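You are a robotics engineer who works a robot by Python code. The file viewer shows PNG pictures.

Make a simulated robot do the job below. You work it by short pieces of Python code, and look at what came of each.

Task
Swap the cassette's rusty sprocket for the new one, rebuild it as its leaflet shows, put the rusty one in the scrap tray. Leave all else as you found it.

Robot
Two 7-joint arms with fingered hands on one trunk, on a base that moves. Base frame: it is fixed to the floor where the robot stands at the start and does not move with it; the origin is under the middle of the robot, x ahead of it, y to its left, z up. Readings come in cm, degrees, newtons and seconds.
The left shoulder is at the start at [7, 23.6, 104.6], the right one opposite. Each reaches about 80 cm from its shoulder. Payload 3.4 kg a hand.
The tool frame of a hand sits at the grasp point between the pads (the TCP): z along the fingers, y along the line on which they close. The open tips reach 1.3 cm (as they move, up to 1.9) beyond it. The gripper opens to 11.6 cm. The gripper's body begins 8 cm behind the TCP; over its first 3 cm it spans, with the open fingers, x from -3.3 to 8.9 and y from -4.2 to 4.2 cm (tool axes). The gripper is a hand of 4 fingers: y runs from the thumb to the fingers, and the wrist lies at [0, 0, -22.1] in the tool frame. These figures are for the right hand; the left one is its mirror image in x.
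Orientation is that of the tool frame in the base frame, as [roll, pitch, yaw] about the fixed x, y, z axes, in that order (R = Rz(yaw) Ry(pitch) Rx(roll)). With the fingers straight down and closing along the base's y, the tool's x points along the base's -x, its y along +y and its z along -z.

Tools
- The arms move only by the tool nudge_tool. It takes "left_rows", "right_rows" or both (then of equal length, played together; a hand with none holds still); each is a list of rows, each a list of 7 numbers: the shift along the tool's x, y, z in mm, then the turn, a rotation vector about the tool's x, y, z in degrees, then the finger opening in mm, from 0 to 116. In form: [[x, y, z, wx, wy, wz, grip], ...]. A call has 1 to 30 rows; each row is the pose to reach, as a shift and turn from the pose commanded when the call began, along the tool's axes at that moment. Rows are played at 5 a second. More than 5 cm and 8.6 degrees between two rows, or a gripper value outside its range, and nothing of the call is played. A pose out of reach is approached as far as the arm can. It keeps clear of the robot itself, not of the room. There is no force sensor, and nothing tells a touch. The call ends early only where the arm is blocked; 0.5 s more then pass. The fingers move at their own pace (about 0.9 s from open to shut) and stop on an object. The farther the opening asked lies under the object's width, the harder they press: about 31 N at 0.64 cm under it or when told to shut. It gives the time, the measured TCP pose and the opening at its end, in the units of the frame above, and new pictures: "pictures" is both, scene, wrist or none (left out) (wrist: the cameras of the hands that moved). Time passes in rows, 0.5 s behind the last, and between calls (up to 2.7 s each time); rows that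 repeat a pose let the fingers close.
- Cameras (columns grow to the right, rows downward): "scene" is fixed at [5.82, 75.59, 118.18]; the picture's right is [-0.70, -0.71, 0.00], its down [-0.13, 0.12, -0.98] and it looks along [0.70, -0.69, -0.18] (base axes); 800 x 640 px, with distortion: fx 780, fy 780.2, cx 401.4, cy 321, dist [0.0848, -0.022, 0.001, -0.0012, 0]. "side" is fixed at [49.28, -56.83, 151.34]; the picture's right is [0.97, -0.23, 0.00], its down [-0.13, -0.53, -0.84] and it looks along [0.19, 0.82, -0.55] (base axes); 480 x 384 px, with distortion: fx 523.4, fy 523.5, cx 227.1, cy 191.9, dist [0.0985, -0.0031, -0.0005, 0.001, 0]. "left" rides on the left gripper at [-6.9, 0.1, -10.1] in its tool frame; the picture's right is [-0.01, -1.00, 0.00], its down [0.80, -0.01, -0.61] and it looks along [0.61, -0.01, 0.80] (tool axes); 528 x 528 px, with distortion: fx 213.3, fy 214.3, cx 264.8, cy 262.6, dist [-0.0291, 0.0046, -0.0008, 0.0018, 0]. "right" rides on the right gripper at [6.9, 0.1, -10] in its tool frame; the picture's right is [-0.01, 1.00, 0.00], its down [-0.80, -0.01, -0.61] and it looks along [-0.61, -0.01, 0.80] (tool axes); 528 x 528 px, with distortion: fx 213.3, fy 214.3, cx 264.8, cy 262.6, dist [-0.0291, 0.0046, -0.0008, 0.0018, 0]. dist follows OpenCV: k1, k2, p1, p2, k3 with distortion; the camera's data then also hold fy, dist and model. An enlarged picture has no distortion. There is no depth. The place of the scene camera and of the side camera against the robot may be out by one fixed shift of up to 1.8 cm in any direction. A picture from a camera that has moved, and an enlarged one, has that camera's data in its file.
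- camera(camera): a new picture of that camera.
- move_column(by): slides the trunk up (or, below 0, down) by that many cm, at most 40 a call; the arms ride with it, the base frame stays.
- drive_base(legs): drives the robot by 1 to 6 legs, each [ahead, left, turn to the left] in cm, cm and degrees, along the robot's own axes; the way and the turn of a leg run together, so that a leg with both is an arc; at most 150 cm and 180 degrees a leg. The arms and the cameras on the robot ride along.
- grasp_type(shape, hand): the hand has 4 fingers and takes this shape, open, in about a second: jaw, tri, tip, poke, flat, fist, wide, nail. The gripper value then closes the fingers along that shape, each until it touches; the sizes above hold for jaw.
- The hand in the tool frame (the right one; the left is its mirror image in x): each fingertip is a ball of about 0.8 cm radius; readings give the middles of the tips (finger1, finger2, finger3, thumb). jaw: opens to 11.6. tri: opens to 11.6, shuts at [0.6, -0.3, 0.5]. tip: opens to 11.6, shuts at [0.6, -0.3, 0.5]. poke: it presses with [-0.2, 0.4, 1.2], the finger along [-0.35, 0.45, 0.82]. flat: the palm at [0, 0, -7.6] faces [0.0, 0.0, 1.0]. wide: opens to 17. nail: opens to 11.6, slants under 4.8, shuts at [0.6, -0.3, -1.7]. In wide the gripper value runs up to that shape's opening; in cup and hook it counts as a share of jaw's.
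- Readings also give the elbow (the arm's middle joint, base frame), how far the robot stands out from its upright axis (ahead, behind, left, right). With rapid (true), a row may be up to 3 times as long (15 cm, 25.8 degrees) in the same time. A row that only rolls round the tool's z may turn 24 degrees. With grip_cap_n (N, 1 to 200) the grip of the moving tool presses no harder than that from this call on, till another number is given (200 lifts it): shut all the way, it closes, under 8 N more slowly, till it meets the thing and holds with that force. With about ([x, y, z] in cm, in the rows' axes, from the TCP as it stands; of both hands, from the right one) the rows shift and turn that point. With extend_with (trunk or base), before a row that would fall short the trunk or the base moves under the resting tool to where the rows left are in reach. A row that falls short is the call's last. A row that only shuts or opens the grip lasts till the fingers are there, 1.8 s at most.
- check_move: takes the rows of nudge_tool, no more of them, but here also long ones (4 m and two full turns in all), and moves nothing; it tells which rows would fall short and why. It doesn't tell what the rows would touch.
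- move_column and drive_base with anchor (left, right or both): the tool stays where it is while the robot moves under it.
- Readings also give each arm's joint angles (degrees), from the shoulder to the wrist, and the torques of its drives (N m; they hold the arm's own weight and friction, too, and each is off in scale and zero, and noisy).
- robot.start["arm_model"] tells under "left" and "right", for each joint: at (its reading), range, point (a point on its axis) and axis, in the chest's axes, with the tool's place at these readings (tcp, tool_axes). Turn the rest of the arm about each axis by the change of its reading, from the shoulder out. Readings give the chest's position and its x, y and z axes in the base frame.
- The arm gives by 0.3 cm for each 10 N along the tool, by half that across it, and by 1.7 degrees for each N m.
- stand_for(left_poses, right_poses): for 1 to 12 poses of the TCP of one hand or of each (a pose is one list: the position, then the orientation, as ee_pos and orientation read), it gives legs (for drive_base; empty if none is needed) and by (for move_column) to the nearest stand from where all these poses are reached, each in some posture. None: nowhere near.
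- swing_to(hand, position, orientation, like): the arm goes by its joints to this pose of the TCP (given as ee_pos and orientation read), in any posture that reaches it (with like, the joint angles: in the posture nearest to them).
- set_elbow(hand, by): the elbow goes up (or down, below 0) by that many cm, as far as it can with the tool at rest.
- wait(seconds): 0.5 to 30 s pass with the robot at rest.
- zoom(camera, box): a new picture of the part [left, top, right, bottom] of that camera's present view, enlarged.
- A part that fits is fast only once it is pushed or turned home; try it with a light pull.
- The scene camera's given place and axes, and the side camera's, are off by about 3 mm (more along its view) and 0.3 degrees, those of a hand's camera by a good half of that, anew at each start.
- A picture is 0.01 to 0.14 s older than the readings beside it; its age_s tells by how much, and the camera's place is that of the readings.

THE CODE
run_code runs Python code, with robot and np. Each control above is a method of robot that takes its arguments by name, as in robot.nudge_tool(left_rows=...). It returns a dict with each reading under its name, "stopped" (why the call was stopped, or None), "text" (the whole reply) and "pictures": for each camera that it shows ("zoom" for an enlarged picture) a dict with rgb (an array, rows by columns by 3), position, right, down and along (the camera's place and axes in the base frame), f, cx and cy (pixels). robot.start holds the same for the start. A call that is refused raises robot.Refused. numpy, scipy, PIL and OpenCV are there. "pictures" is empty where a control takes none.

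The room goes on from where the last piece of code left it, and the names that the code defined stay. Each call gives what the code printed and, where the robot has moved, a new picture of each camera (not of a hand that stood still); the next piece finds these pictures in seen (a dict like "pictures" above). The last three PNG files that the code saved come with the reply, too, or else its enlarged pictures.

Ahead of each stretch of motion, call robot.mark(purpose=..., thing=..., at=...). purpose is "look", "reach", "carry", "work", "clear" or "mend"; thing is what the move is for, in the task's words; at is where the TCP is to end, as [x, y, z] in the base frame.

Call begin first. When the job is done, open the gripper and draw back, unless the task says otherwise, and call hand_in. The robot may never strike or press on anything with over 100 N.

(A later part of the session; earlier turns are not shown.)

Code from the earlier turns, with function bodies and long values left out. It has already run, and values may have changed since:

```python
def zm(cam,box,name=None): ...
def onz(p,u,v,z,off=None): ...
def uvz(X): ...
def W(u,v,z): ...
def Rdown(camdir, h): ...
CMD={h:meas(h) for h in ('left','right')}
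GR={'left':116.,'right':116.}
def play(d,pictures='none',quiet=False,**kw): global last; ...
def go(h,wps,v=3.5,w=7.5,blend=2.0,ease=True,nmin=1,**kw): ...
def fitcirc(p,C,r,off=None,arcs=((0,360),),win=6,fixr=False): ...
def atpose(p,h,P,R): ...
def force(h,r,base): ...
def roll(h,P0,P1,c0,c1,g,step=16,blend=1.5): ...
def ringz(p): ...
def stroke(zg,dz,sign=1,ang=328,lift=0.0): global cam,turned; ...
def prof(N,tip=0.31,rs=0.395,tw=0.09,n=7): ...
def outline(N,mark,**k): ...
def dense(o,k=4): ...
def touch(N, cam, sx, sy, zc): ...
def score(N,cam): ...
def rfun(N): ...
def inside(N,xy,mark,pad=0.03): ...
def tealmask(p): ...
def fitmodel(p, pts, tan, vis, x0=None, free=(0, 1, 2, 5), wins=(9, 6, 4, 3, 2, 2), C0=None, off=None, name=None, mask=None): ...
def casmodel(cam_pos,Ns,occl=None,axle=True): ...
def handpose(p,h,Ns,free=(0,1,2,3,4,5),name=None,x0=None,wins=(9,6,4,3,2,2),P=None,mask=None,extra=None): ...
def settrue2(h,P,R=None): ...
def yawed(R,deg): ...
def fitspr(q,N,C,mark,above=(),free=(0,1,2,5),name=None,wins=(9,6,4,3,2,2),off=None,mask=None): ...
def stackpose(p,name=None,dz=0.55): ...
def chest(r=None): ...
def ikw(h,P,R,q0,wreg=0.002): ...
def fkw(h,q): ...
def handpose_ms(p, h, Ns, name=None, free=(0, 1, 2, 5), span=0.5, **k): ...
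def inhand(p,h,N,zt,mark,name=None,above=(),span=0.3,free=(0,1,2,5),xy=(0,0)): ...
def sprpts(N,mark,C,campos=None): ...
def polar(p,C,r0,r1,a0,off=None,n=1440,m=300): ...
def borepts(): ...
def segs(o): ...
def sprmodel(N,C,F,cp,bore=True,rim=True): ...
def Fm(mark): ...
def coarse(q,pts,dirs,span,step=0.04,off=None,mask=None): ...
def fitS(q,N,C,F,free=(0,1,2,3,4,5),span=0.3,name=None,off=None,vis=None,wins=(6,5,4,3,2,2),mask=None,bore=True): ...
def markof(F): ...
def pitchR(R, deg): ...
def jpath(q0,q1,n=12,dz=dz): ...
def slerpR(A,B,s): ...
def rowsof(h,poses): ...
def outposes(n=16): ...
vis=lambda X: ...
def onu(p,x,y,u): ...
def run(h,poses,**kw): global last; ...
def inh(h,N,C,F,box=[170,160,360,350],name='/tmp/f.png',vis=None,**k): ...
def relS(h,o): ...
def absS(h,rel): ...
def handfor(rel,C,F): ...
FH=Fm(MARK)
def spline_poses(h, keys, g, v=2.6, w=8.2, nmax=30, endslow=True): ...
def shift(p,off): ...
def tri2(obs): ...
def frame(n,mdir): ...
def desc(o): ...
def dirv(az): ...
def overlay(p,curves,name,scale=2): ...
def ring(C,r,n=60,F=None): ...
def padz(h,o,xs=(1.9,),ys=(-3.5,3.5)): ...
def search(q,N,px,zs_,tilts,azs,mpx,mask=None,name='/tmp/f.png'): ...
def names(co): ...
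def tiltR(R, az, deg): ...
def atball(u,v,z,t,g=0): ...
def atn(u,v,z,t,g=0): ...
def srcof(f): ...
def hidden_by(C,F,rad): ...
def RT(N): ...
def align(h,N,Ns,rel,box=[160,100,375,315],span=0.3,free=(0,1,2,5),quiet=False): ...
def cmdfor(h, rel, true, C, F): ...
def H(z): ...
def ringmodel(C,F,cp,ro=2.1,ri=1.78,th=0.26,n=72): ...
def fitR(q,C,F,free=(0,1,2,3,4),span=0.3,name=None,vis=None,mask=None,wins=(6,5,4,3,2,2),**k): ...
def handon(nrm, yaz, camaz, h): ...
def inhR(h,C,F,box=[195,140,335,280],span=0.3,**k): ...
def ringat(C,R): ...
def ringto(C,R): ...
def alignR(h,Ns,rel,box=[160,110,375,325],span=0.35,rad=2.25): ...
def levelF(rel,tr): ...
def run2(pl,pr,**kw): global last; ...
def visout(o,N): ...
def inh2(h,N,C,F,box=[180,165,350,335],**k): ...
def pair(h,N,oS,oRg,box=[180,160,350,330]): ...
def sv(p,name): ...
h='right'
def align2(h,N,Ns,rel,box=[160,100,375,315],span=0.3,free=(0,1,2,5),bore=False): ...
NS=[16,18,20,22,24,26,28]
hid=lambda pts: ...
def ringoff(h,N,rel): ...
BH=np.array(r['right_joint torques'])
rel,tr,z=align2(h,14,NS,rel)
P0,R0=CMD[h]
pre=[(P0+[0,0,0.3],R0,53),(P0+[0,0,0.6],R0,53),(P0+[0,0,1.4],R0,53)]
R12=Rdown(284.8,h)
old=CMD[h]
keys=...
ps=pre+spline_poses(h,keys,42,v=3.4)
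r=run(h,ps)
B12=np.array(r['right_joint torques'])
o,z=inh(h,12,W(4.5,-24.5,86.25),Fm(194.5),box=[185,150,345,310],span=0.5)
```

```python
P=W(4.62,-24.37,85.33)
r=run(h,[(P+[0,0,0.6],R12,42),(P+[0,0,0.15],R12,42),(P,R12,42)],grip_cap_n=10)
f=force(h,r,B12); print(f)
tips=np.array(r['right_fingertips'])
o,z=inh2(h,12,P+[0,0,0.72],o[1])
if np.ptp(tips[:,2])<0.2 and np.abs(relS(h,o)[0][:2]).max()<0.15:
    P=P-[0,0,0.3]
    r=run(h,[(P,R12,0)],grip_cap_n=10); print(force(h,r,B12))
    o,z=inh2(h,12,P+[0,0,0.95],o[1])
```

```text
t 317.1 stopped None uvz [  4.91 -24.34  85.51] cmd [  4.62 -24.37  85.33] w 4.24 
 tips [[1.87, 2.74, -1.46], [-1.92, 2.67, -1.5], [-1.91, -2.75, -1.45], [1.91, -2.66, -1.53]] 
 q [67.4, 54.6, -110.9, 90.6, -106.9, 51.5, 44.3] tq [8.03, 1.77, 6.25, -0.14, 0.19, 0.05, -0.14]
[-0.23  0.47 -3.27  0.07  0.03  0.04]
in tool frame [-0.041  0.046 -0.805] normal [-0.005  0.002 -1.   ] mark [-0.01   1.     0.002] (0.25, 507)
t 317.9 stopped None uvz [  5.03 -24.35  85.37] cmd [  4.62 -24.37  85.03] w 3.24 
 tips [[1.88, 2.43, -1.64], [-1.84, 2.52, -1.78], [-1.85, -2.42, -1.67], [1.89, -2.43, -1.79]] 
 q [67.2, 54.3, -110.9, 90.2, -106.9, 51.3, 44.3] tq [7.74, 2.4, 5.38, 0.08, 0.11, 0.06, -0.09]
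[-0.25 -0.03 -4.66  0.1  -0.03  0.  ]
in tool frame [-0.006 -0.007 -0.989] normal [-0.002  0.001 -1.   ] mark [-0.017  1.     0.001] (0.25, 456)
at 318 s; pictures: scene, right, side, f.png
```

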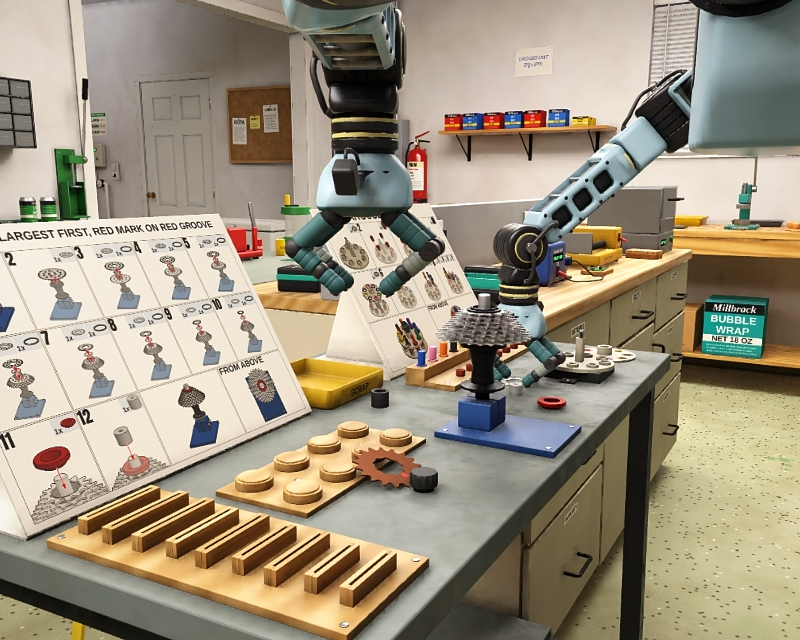

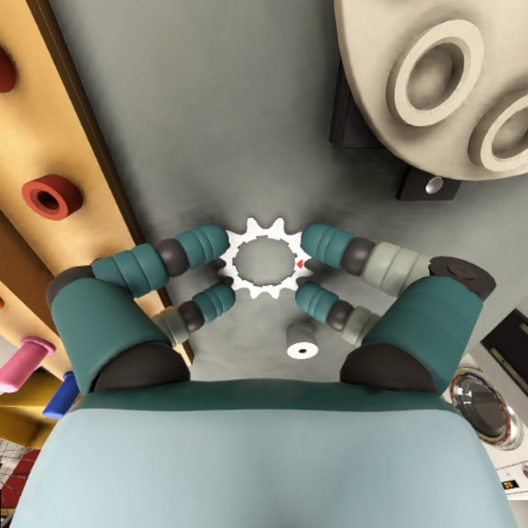

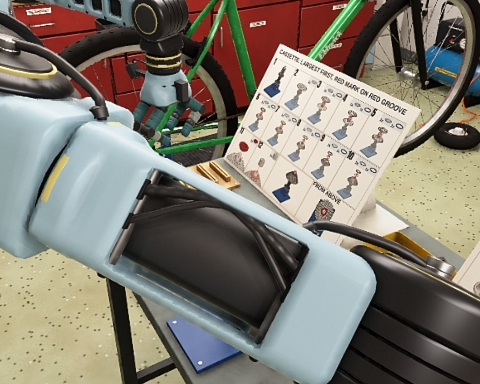

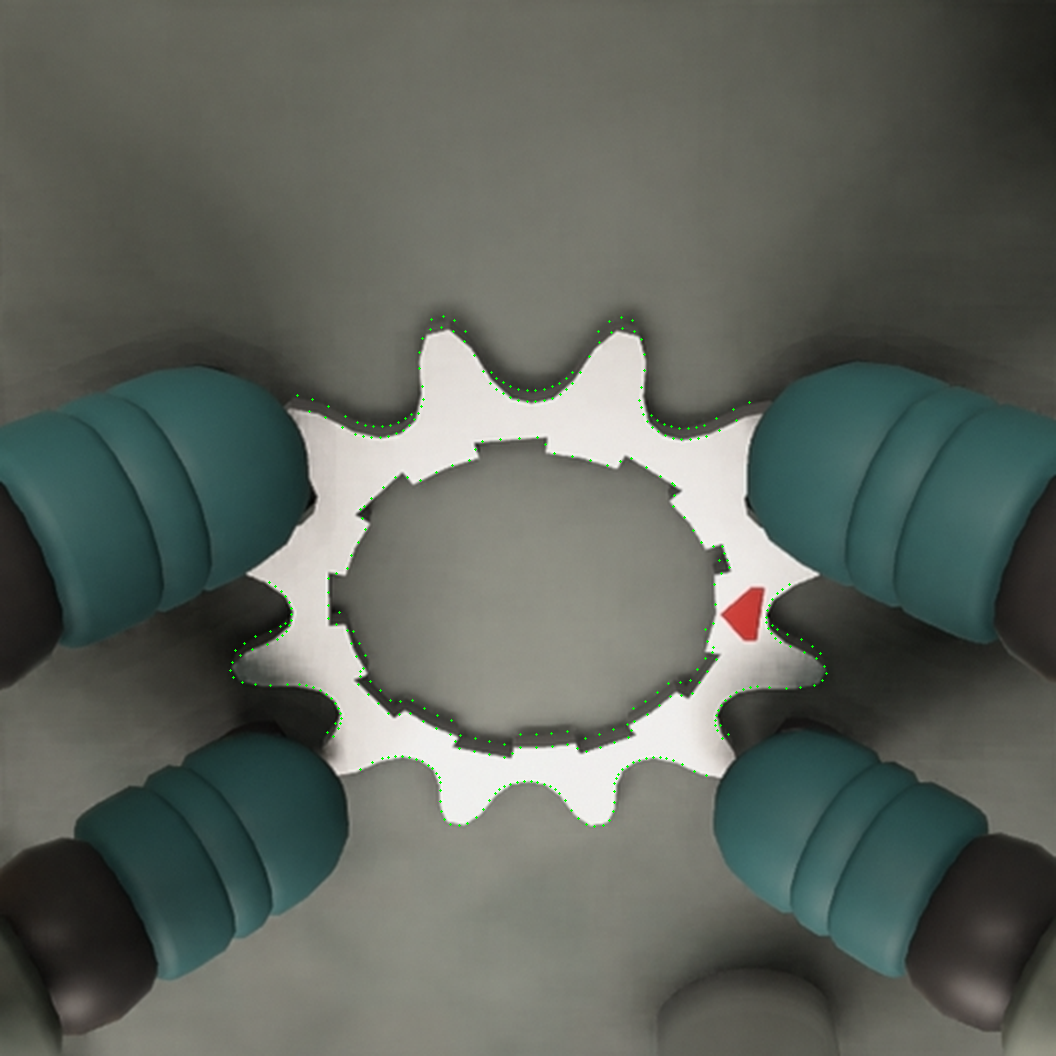

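```python
robot.mark(purpose='carry',thing='12T sprocket',at=list(H(100.8)))
r=run(h,[(P+[0,0,0.5],R12,0),(P+[0,0,1.2],R12,0)],grip_cap_n=10)
o,z=inh2(h,12,CMD[h][0]+[0,0,0.98],o[1]); rel=relS(h,o)
```

```text
t 318.8 stopped None uvz [  5.09 -24.39  86.27] cmd [  4.62 -24.37  86.23] w 3.24 
 tips [[1.88, 2.43, -1.64], [-1.84, 2.52, -1.78], [-1.85, -2.42, -1.67], [1.89, -2.43, -1.79]] 
 q [68.2, 55.7, -110.5, 92.3, -107.0, 52.6, 44.6] tq [9.99, 2.36, 7.56, -0.51, 0.15, 0.27, -0.16]
in tool frame [-0.011 -0.01  -1.013] normal [-0.003  0.004 -1.   ] mark [-0.019  1.     0.004] (0.25, 451)
at 319 s; pictures: scene, right, side, f.png
```

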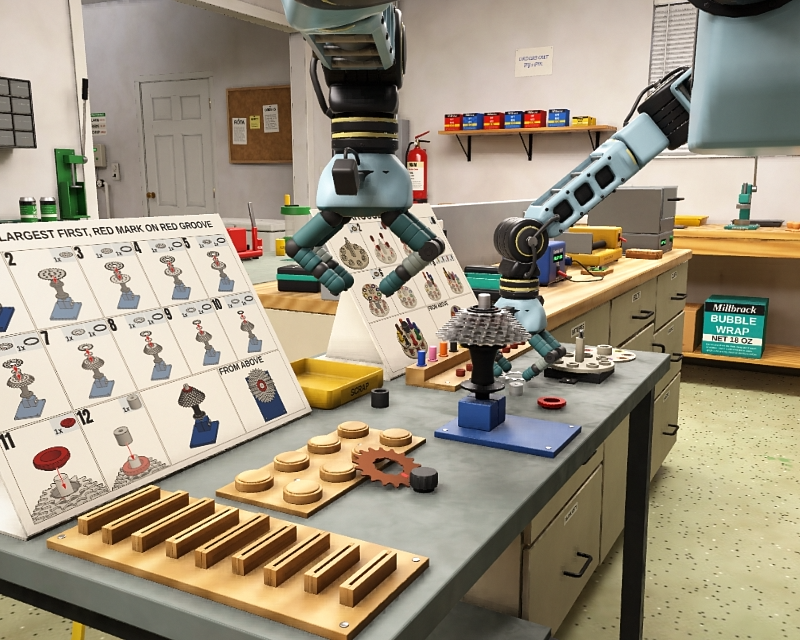

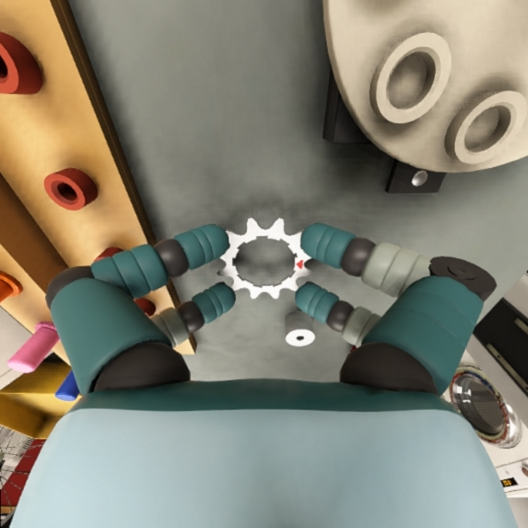

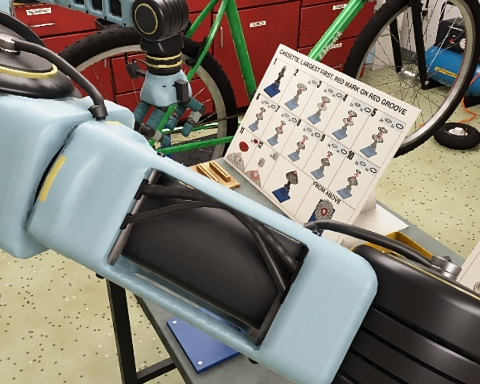

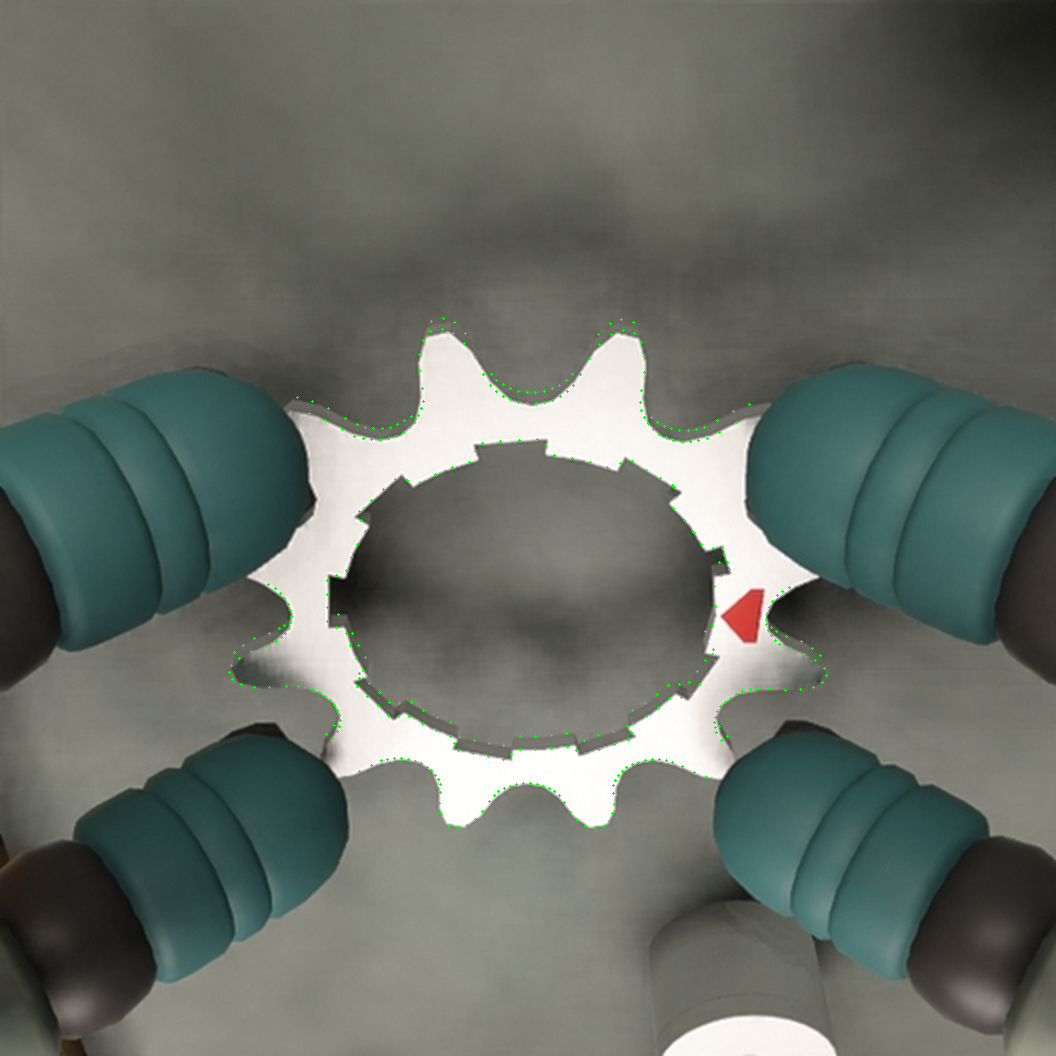

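```python
Pe,Re=handfor(rel,H(102.4),FH)
keys=[(W(4.3,-22.8,93),Re),(W(2.6,-13.5,101.6),Re),(W(0.9,-4.6,104.1),Re),(W(0.08,-0.4,103.3),Re),(Pe,Re)]
ps=spline_poses(h,keys,0,v=3.0)
print(np.round([uvz(p[0]) for p in ps],2))
r=run(h,ps); BH=np.array(r['right_joint torques'])
NS=[14,16,18,20,22,24,26,28]
rel,tr,z=align2(h,12,NS,rel,bore=False)
```

```text
[[  4.53 -23.95  89.04]
 [  4.39 -23.27  91.8 ]
 [  4.16 -22.07  94.36]
 [  3.85 -20.36  96.6 ]
 [  3.48 -18.3   98.53]
 [  3.06 -16.02 100.17]
 [  2.61 -13.58 101.56]
 [  2.13 -11.01 102.68]
 [  1.62  -8.33 103.49]
 [  1.09  -5.58 103.98]
 [  0.55  -2.8  104.21]
 [  0.14  -0.7  103.65]
 [  0.01  -0.1  102.35]
 [ -0.01  -0.01 101.39]]
t 322.4 stopped None uvz [  0.11  -0.09 101.51] cmd [ -0.01  -0.01 101.39] w 3.21 
 tips [[1.88, 2.43, -1.64], [-1.84, 2.52, -1.78], [-1.85, -2.42, -1.67], [1.89, -2.43, -1.79]] 
 q [82.1, 30.5, -102.4, 113.7, -102.8, 77.5, 83.2] tq [10.75, 0.56, 8.38, -0.14, 0.05, 0.13, -0.1]
true [ 65.755   0.916 101.469] d [-0.034  0.027  0.082] rot [ 0.    -0.    -0.008] res 0.5 1119
rel [-0.016 -0.021 -1.034] [-0.004  0.003 -1.   ] (0.5, 233)
part true uvz [ -0.01   0.04 102.5 ] mark err -0.32 tilt [0.06 0.06]
at 322 s; pictures: scene, right, side, f.png, f2.png
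```

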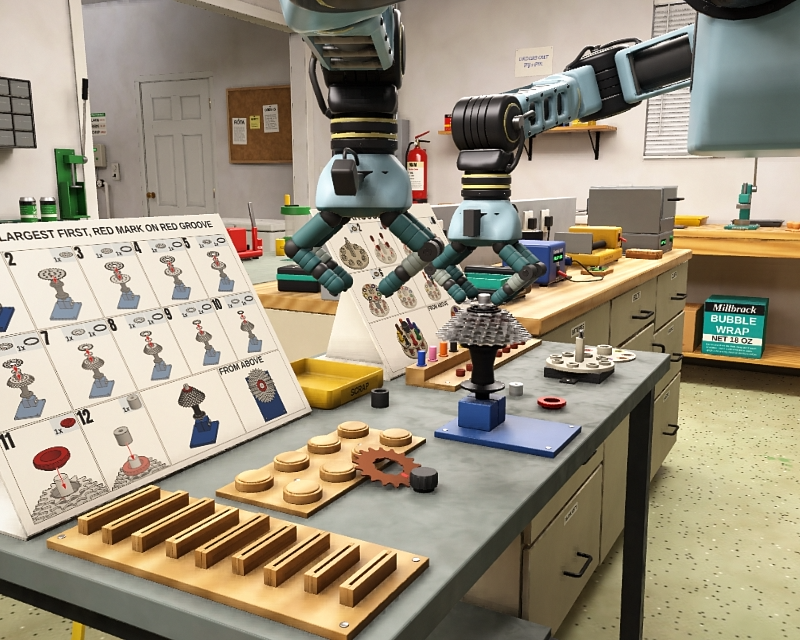

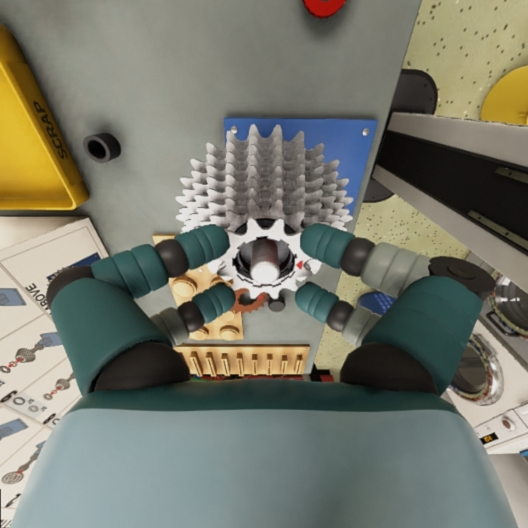

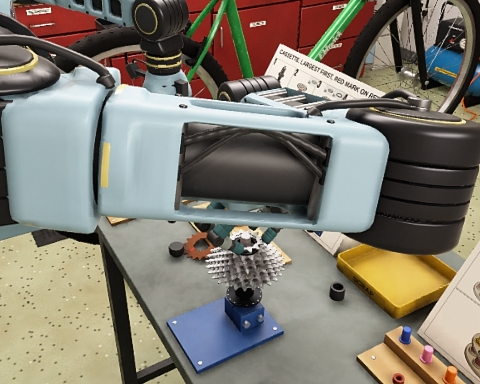

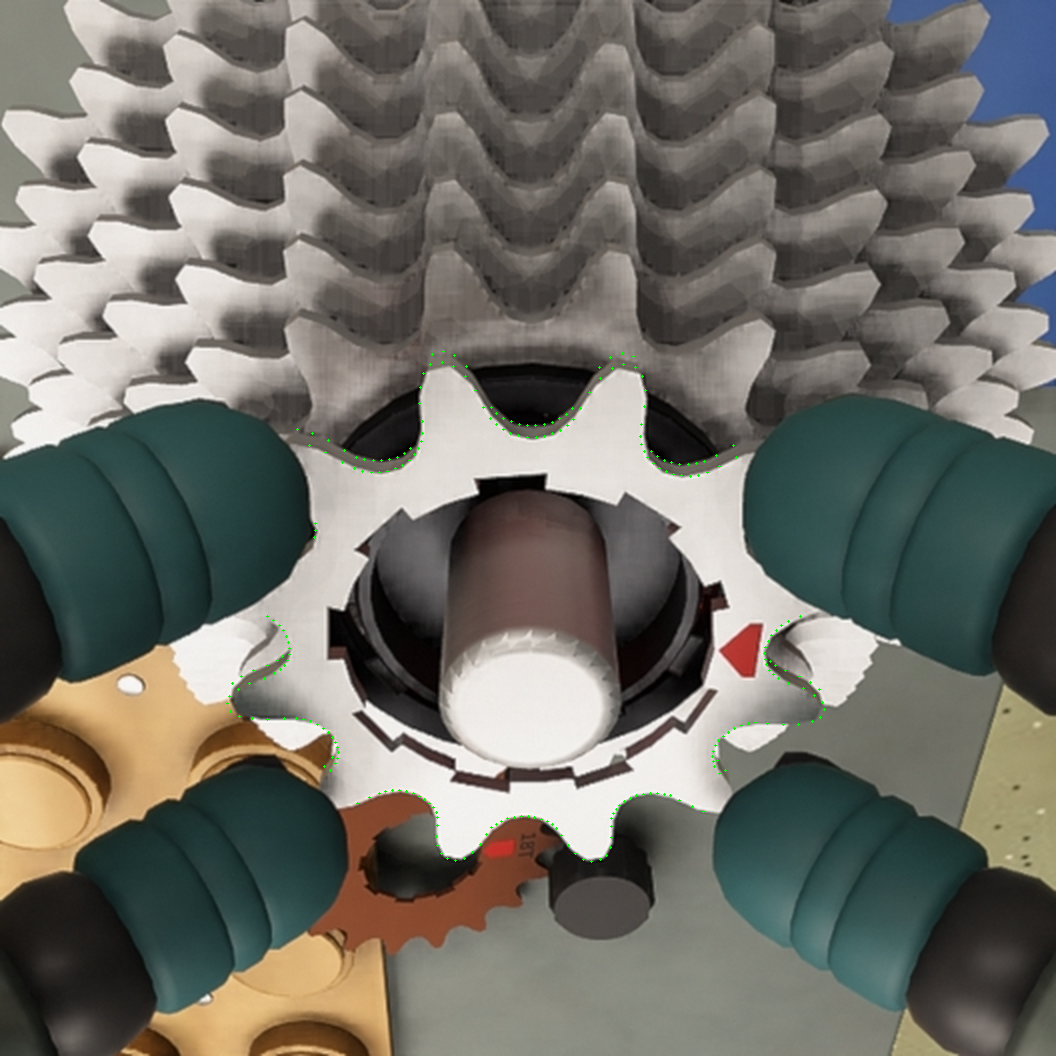

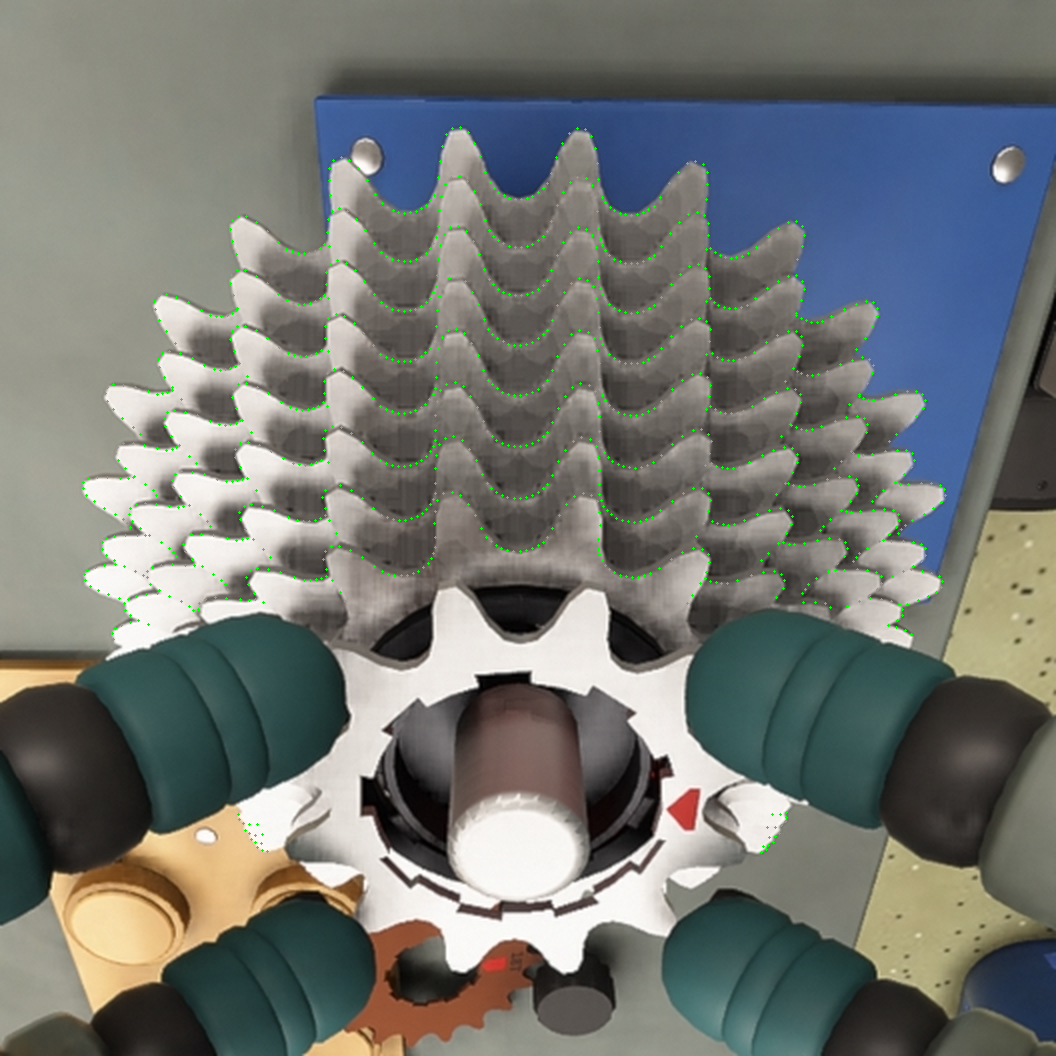

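```python
ps=[cmdfor(h,rel,tr,W(0.0,0.012,zz),FH)+(0,) for zz in (102.1,101.7)]
r=run(h,ps); print(force(h,r,BH))
rel,tr,z=align2(h,12,NS,rel)
p=zm('scene',[440,280,530,350],'/tmp/a.png')
```

```text
t 323.2 stopped None uvz [  0.05  -0.11 100.69] cmd [  0.    -0.04 100.58] w 3.21 
 tips [[1.88, 2.43, -1.64], [-1.84, 2.52, -1.78], [-1.85, -2.42, -1.67], [1.89, -2.43, -1.79]] 
 q [81.4, 30.4, -102.9, 113.1, -103.6, 76.8, 83.0] tq [9.63, 0.28, 7.48, 0.26, 0.01, 0.04, -0.11]
[-0.52  0.49 -3.24 -0.   -0.08  0.02]
true [ 65.79    0.841 100.776] d [-0.021 -0.026  0.192] rot [-0.     0.    -0.307] res 0.5 1053
rel [-0.006 -0.018 -1.053] [-0.008  0.003 -1.   ] (0.48, 206)
part true uvz [ -0.    -0.05 101.83] mark err -0.34 tilt [-0.03  0.23]
at 323 s; pictures: scene, right, side, f.png, f2.png, a.png
```

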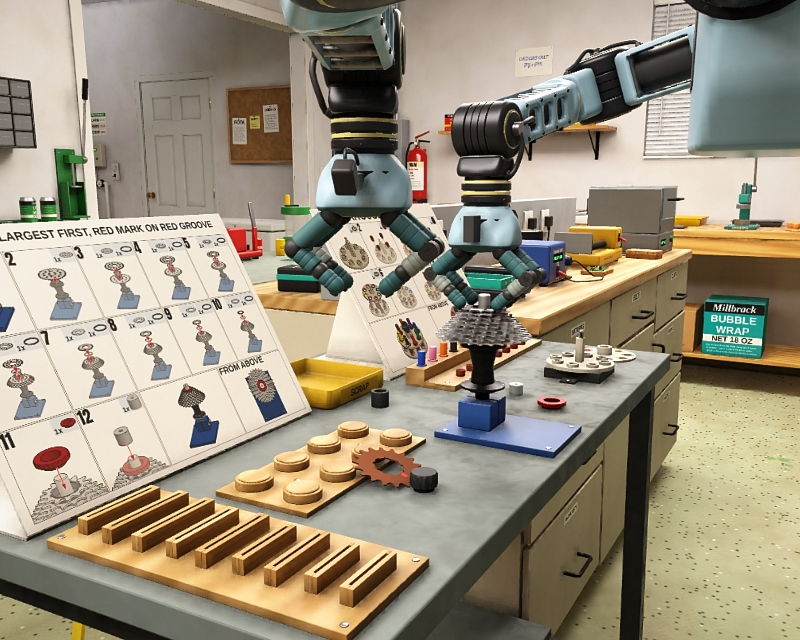

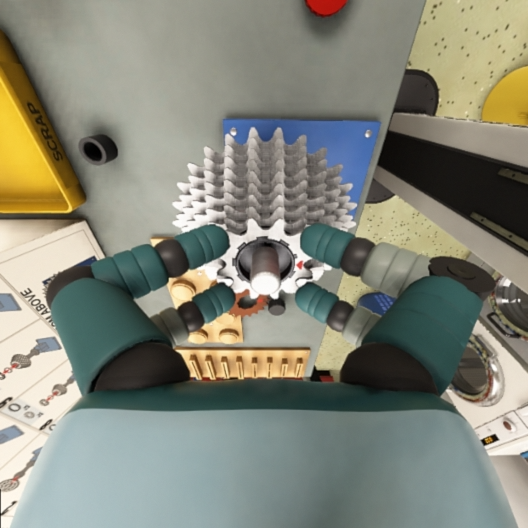

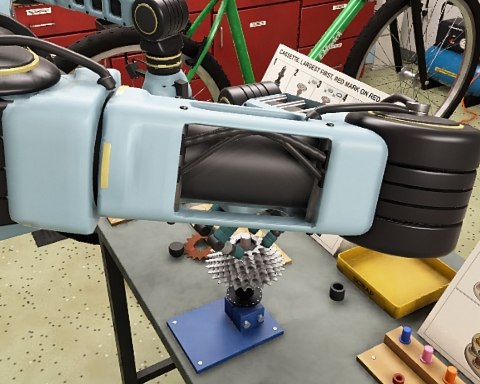

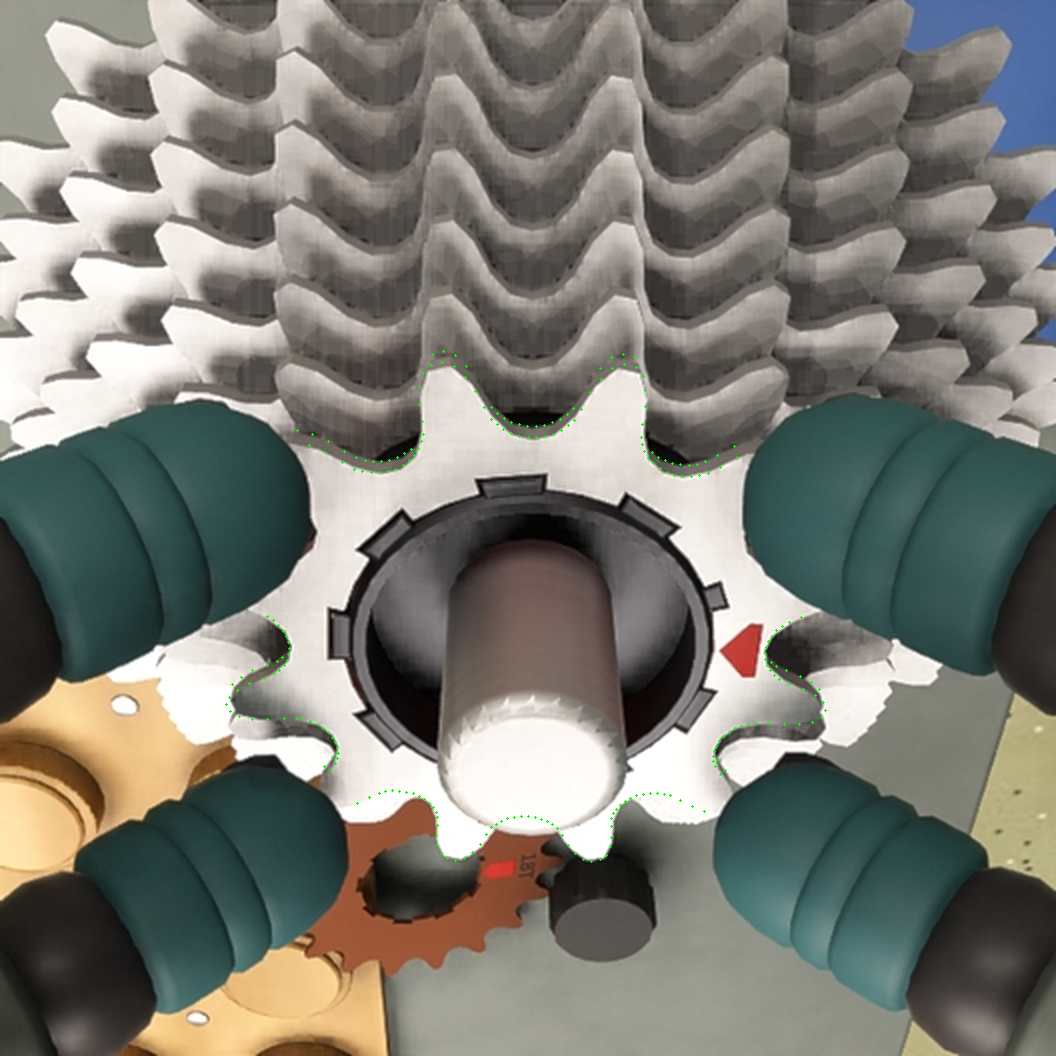

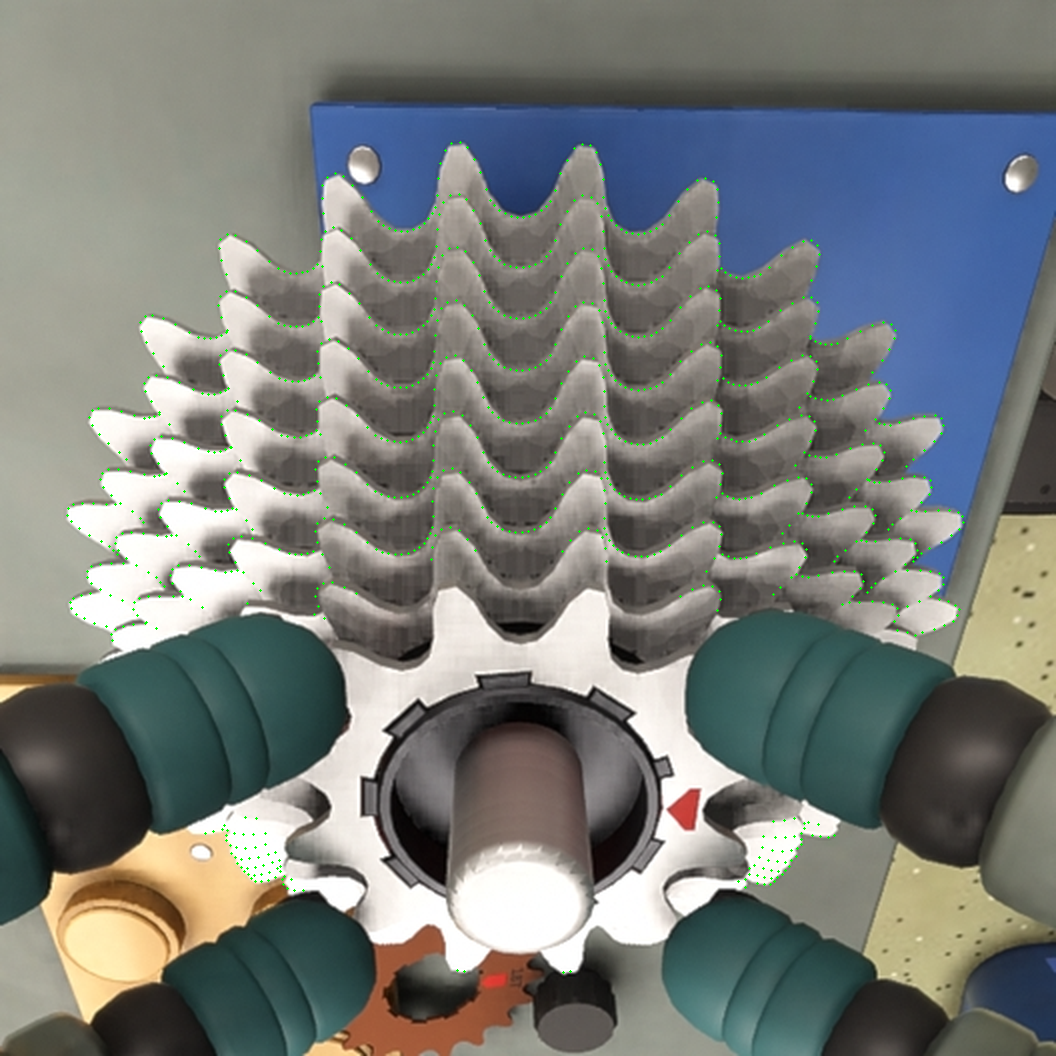

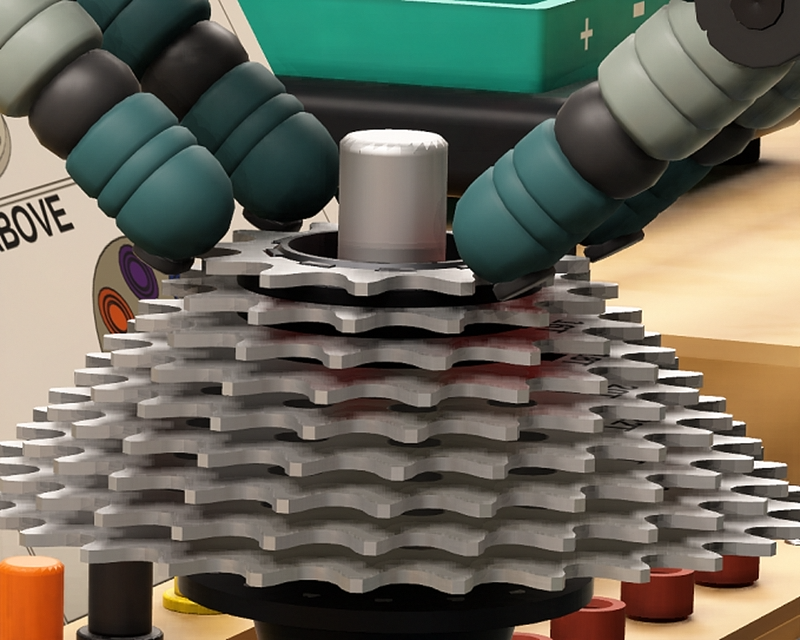

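```python
print(srcof(roll)); print(srcof(play)); print(srcof(go)); print(srcof(fitcirc))
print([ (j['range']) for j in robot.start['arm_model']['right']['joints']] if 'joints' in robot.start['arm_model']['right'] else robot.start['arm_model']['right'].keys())
P0,R0=CMD[h]
robot.mark(purpose='reach',thing='lockring',at=list(W(-4.55,-14.4,87.6)))
pre=[(P0+[0,0,0.2],R0,43),(P0+[0,0,0.45],R0,43),(P0+[0,0,1.3],R0,43)]
Rv=Rdown(305,h)
old=CMD[h]; CMD[h]=(pre[-1][0],R0)
keys=[(W(-0.2,-0.6,103.8),R0),(W(-1.2,-4.0,104.6),slerpR(R0,Rv,0.3)),(W(-3.3,-11,101.5),Rv)]
ps=pre+spline_poses(h,keys,60,v=3.2,endslow=False); CMD[h]=old
print(np.round([uvz(p[0]) for p in ps],2))
r=run(h,ps)
r=robot.grasp_type(shape='jaw',hand=h); GR[h]=116; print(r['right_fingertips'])
p=zm('scene',[440,280,530,350],'/tmp/a.png')
```

```text
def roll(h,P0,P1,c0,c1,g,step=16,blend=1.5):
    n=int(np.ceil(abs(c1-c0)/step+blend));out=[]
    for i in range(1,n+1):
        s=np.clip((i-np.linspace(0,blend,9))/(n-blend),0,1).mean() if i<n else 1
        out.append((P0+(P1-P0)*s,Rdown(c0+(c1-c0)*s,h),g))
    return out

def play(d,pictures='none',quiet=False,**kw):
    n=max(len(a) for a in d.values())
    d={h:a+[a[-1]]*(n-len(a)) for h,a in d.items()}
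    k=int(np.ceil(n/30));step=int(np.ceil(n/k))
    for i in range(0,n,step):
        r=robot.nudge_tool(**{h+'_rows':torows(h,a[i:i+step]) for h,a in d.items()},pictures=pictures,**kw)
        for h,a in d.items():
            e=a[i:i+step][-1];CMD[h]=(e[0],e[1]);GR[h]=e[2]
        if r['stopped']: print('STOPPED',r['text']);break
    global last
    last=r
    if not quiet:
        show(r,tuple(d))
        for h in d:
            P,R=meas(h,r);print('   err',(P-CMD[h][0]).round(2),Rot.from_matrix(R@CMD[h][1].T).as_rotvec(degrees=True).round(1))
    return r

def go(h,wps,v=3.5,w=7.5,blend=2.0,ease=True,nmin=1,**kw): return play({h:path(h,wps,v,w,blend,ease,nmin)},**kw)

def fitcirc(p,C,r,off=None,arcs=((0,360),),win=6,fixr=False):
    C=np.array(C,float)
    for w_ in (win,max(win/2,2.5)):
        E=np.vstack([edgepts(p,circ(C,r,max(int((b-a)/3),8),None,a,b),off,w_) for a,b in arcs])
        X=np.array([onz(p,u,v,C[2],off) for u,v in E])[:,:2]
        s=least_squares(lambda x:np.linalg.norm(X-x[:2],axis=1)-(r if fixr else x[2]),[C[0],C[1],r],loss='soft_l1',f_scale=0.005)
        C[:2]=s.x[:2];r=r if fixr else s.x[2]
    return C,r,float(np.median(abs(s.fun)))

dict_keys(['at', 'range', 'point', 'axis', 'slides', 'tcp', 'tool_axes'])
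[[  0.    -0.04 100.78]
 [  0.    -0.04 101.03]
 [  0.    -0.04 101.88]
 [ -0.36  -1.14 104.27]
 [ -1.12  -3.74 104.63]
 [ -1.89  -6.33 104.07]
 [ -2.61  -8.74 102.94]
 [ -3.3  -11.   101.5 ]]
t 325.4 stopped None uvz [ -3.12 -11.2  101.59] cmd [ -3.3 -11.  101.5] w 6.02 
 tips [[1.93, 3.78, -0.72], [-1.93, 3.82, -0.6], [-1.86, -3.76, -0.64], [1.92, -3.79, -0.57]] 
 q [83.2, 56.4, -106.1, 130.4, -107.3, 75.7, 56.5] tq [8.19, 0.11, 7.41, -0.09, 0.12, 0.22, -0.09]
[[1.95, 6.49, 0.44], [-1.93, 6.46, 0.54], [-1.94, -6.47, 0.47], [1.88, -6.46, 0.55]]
at 326 s; pictures: scene, right, side, a.png
```

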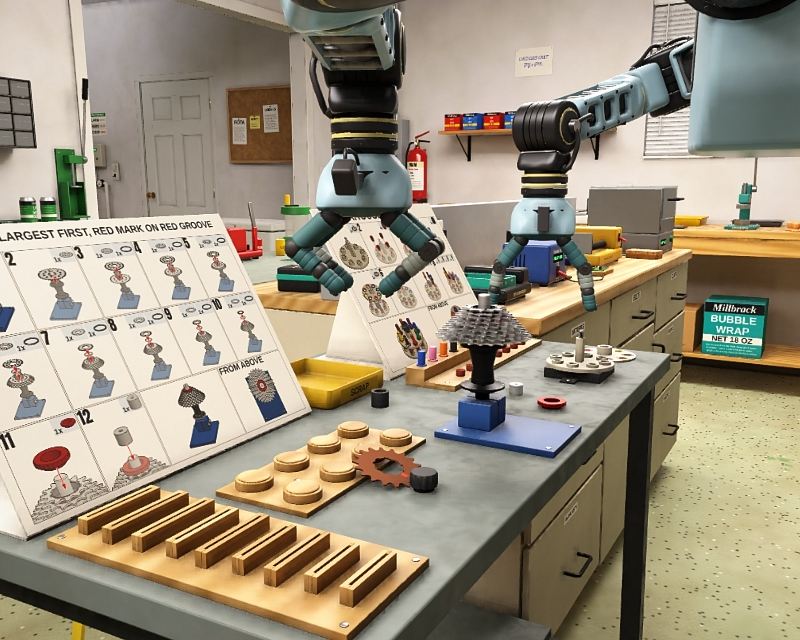

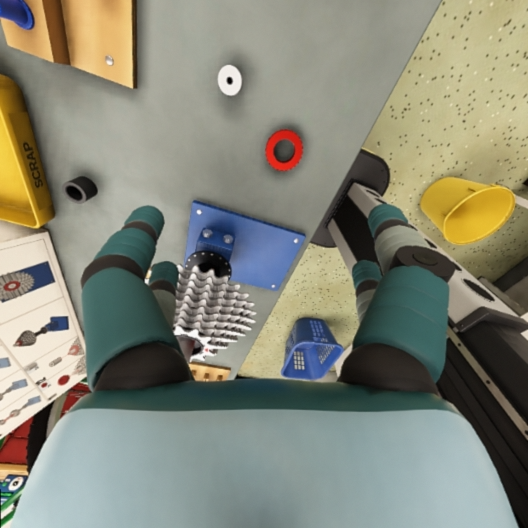

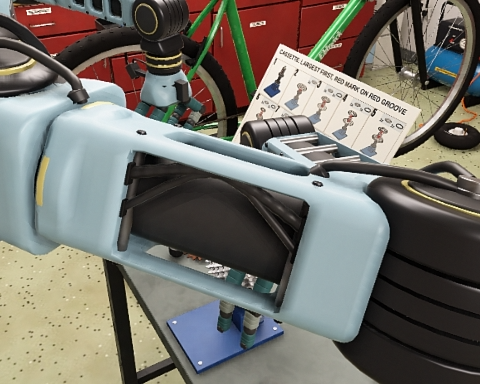

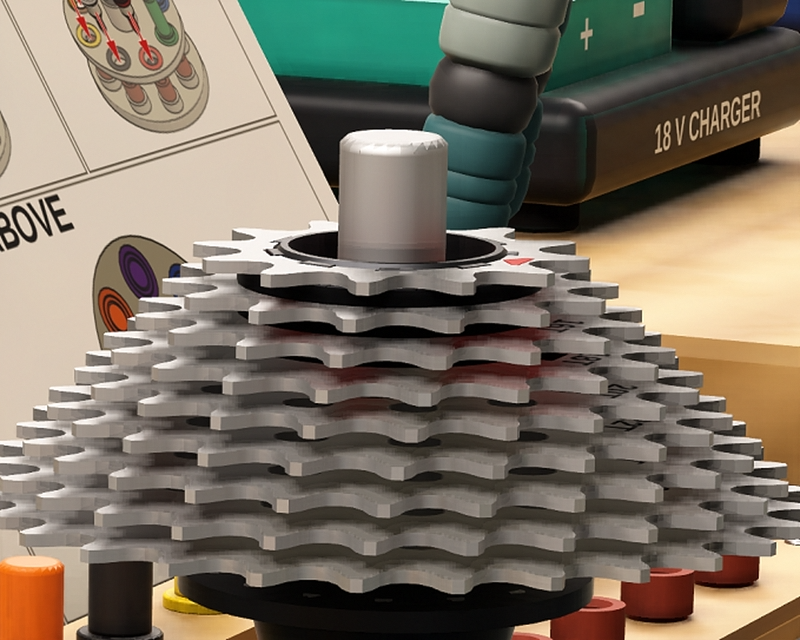

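```python
print(robot.start['arm_model']['right']['range'])
z=robot.zoom(camera=h,box=[245,110,325,190])['pictures']['zoom']; q=atpose(z,h,*CMD[h])
rgb=z['rgb'].astype(float); m=(rgb[...,0]>170)&(rgb[...,1]<90); ys,xs=np.nonzero(m)
Cr=np.array(onz(q,xs.mean(),ys.mean(),87.0)); print(np.round(uvz(Cr),2))
Cr,rr,e=fitcirc(q,Cr,1.15,win=12); print(np.round(uvz(Cr),2),rr,e)
RL=Rdown(330,h)
c=uvz(Cr)
keys=[(W(c[0]+0.3,c[1]+0.7,95),slerpR(Rv,RL,0.6)),(W(c[0],c[1],89.0),RL)]
ps=spline_poses(h,keys,33,v=3.2)
r=run(h,ps,grip_cap_n=14); BL=np.array(r['right_joint torques'])
z=robot.zoom(camera=h,box=[215,175,315,275])['pictures']['zoom']; q=atpose(z,h,*CMD[h]); sv(z,'/tmp/a.png')
Cr,rr,e=fitcirc(q,Cr,1.15,win=20); print(np.round(uvz(Cr),2),rr,e)
```

```text
[[-66.0, 170.0], [-23.0, 147.0], [-147.0, 147.0], [2.0, 144.0], [-164.0, 164.0], [-115.0, 115.0], [-172.0, 172.0]]
[ -4.24 -14.34  87.  ]
[ -4.29 -14.22  87.  ] 1.1397808021232112 0.0029909996205137457
t 328.0 stopped None uvz [ -4.21 -14.35  89.05] cmd [ -4.29 -14.22  89.  ] w 3.14 
 tips [[1.89, 2.07, 0.42], [-1.91, 2.2, 0.42], [-1.9, -2.19, 0.43], [1.91, -2.2, 0.4]] 
 q [71.3, 53.3, -117.0, 116.8, -122.5, 59.7, 29.9] tq [8.36, 2.25, 6.73, 1.28, -0.01, 0.07, -0.05]
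[ -4.37 -14.28  87.  ] 1.1387379813145968 0.001975263443131703
at 328 s; pictures: scene, right, side, a.png
```

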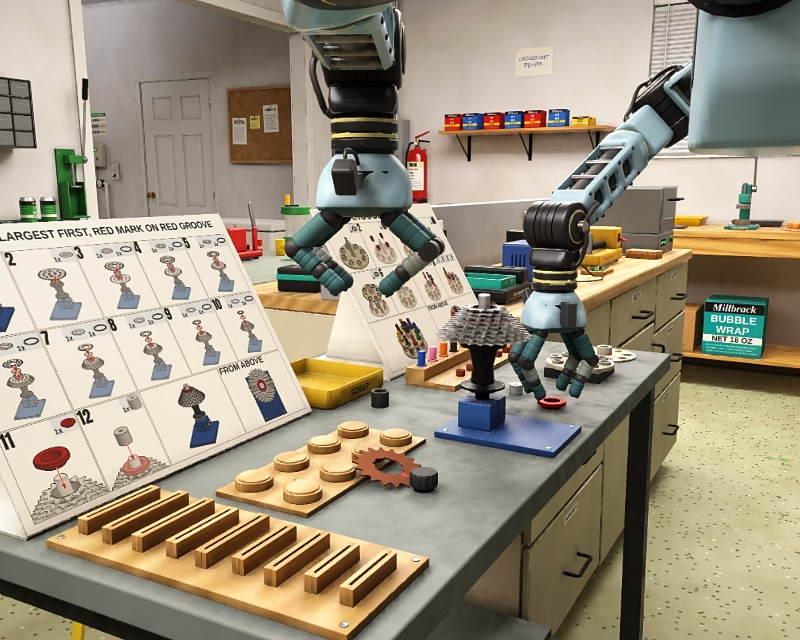

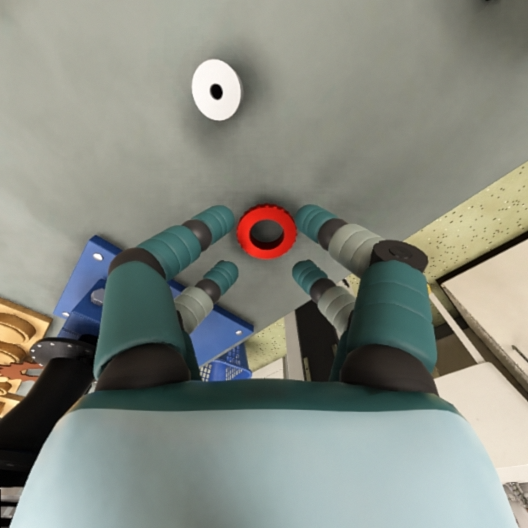

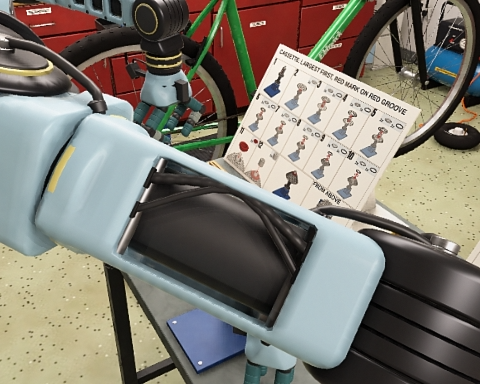

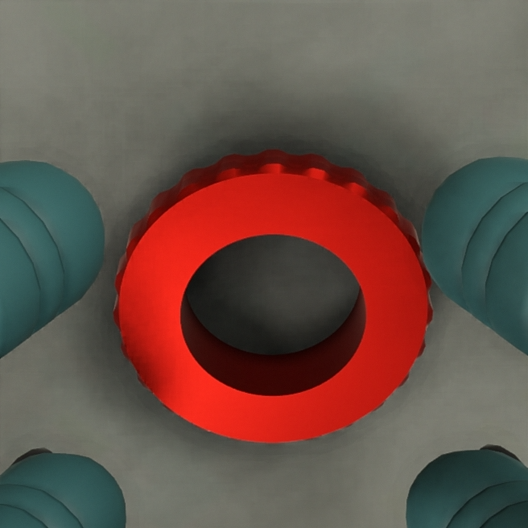

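```python
P=W(-4.35,-14.27,87.55)
r=run(h,[(P+[0,0,0.6],RL,34),(P,RL,34),(P,RL,34),(P,RL,0)],grip_cap_n=14); print(force(h,r,BL))
robot.mark(purpose='carry',thing='lockring',at=list(H(103.4)))
r=run(h,[(P+[0,0,0.5],RL,0),(P+[0,0,1.3],RL,0)])
def lockrel(h,zt=0.6,box=[215,195,315,295],name='/tmp/a.png'):
    z=robot.zoom(camera=h,box=box)['pictures']['zoom']; Pc,Rc=CMD[h]; q=atpose(z,h,Pc,Rc); sv(z,name)
    C=Pc+Rc@np.array([0,0,zt])
    for k in range(3):
        C,rr,e=fitcirc(q,C,1.145,win=16 if k==0 else 6)
        cp=np.array(q['position']); C=cp+(C-cp)*1.145/rr
    print('lockring top in tool',np.round(Rc.T@(C-Pc),3),rr,e); return Rc.T@(C-Pc),z
lr,z=lockrel(h)
p=zm('scene',[515,365,595,425],'/tmp/b.png')
```

```text
t 330.2 stopped None uvz [ -4.29 -14.31  87.83] cmd [ -4.35 -14.27  87.55] w 1.65 
 tips [[1.87, 1.25, 0.34], [-1.88, 1.2, 0.24], [-1.9, -1.21, 0.26], [1.89, -1.12, 0.18]] 
 q [71.3, 51.8, -118.9, 114.9, -123.1, 57.7, 30.7] tq [6.51, 1.9, 4.94, -0.24, -0.04, -0.01, -0.13]
[ 0.51  0.49 -8.99 -0.02  0.07  0.07]
t 331.1 stopped None uvz [ -4.26 -14.32  88.78] cmd [ -4.35 -14.27  88.85] w 1.65 
 tips [[1.87, 1.25, 0.34], [-1.91, 1.23, 0.2], [-1.9, -1.21, 0.26], [1.89, -1.12, 0.18]] 
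 q [72.3, 53.1, -118.5, 117.0, -122.7, 58.9, 30.7] tq [8.75, 2.04, 6.81, 0.84, 0.14, 0.23, -0.1]
lockring top in tool [-0.038 -0.041  0.95 ] 1.1449621708800672 0.0038118076429018988
at 331 s; pictures: scene, right, side, a.png, b.png
```

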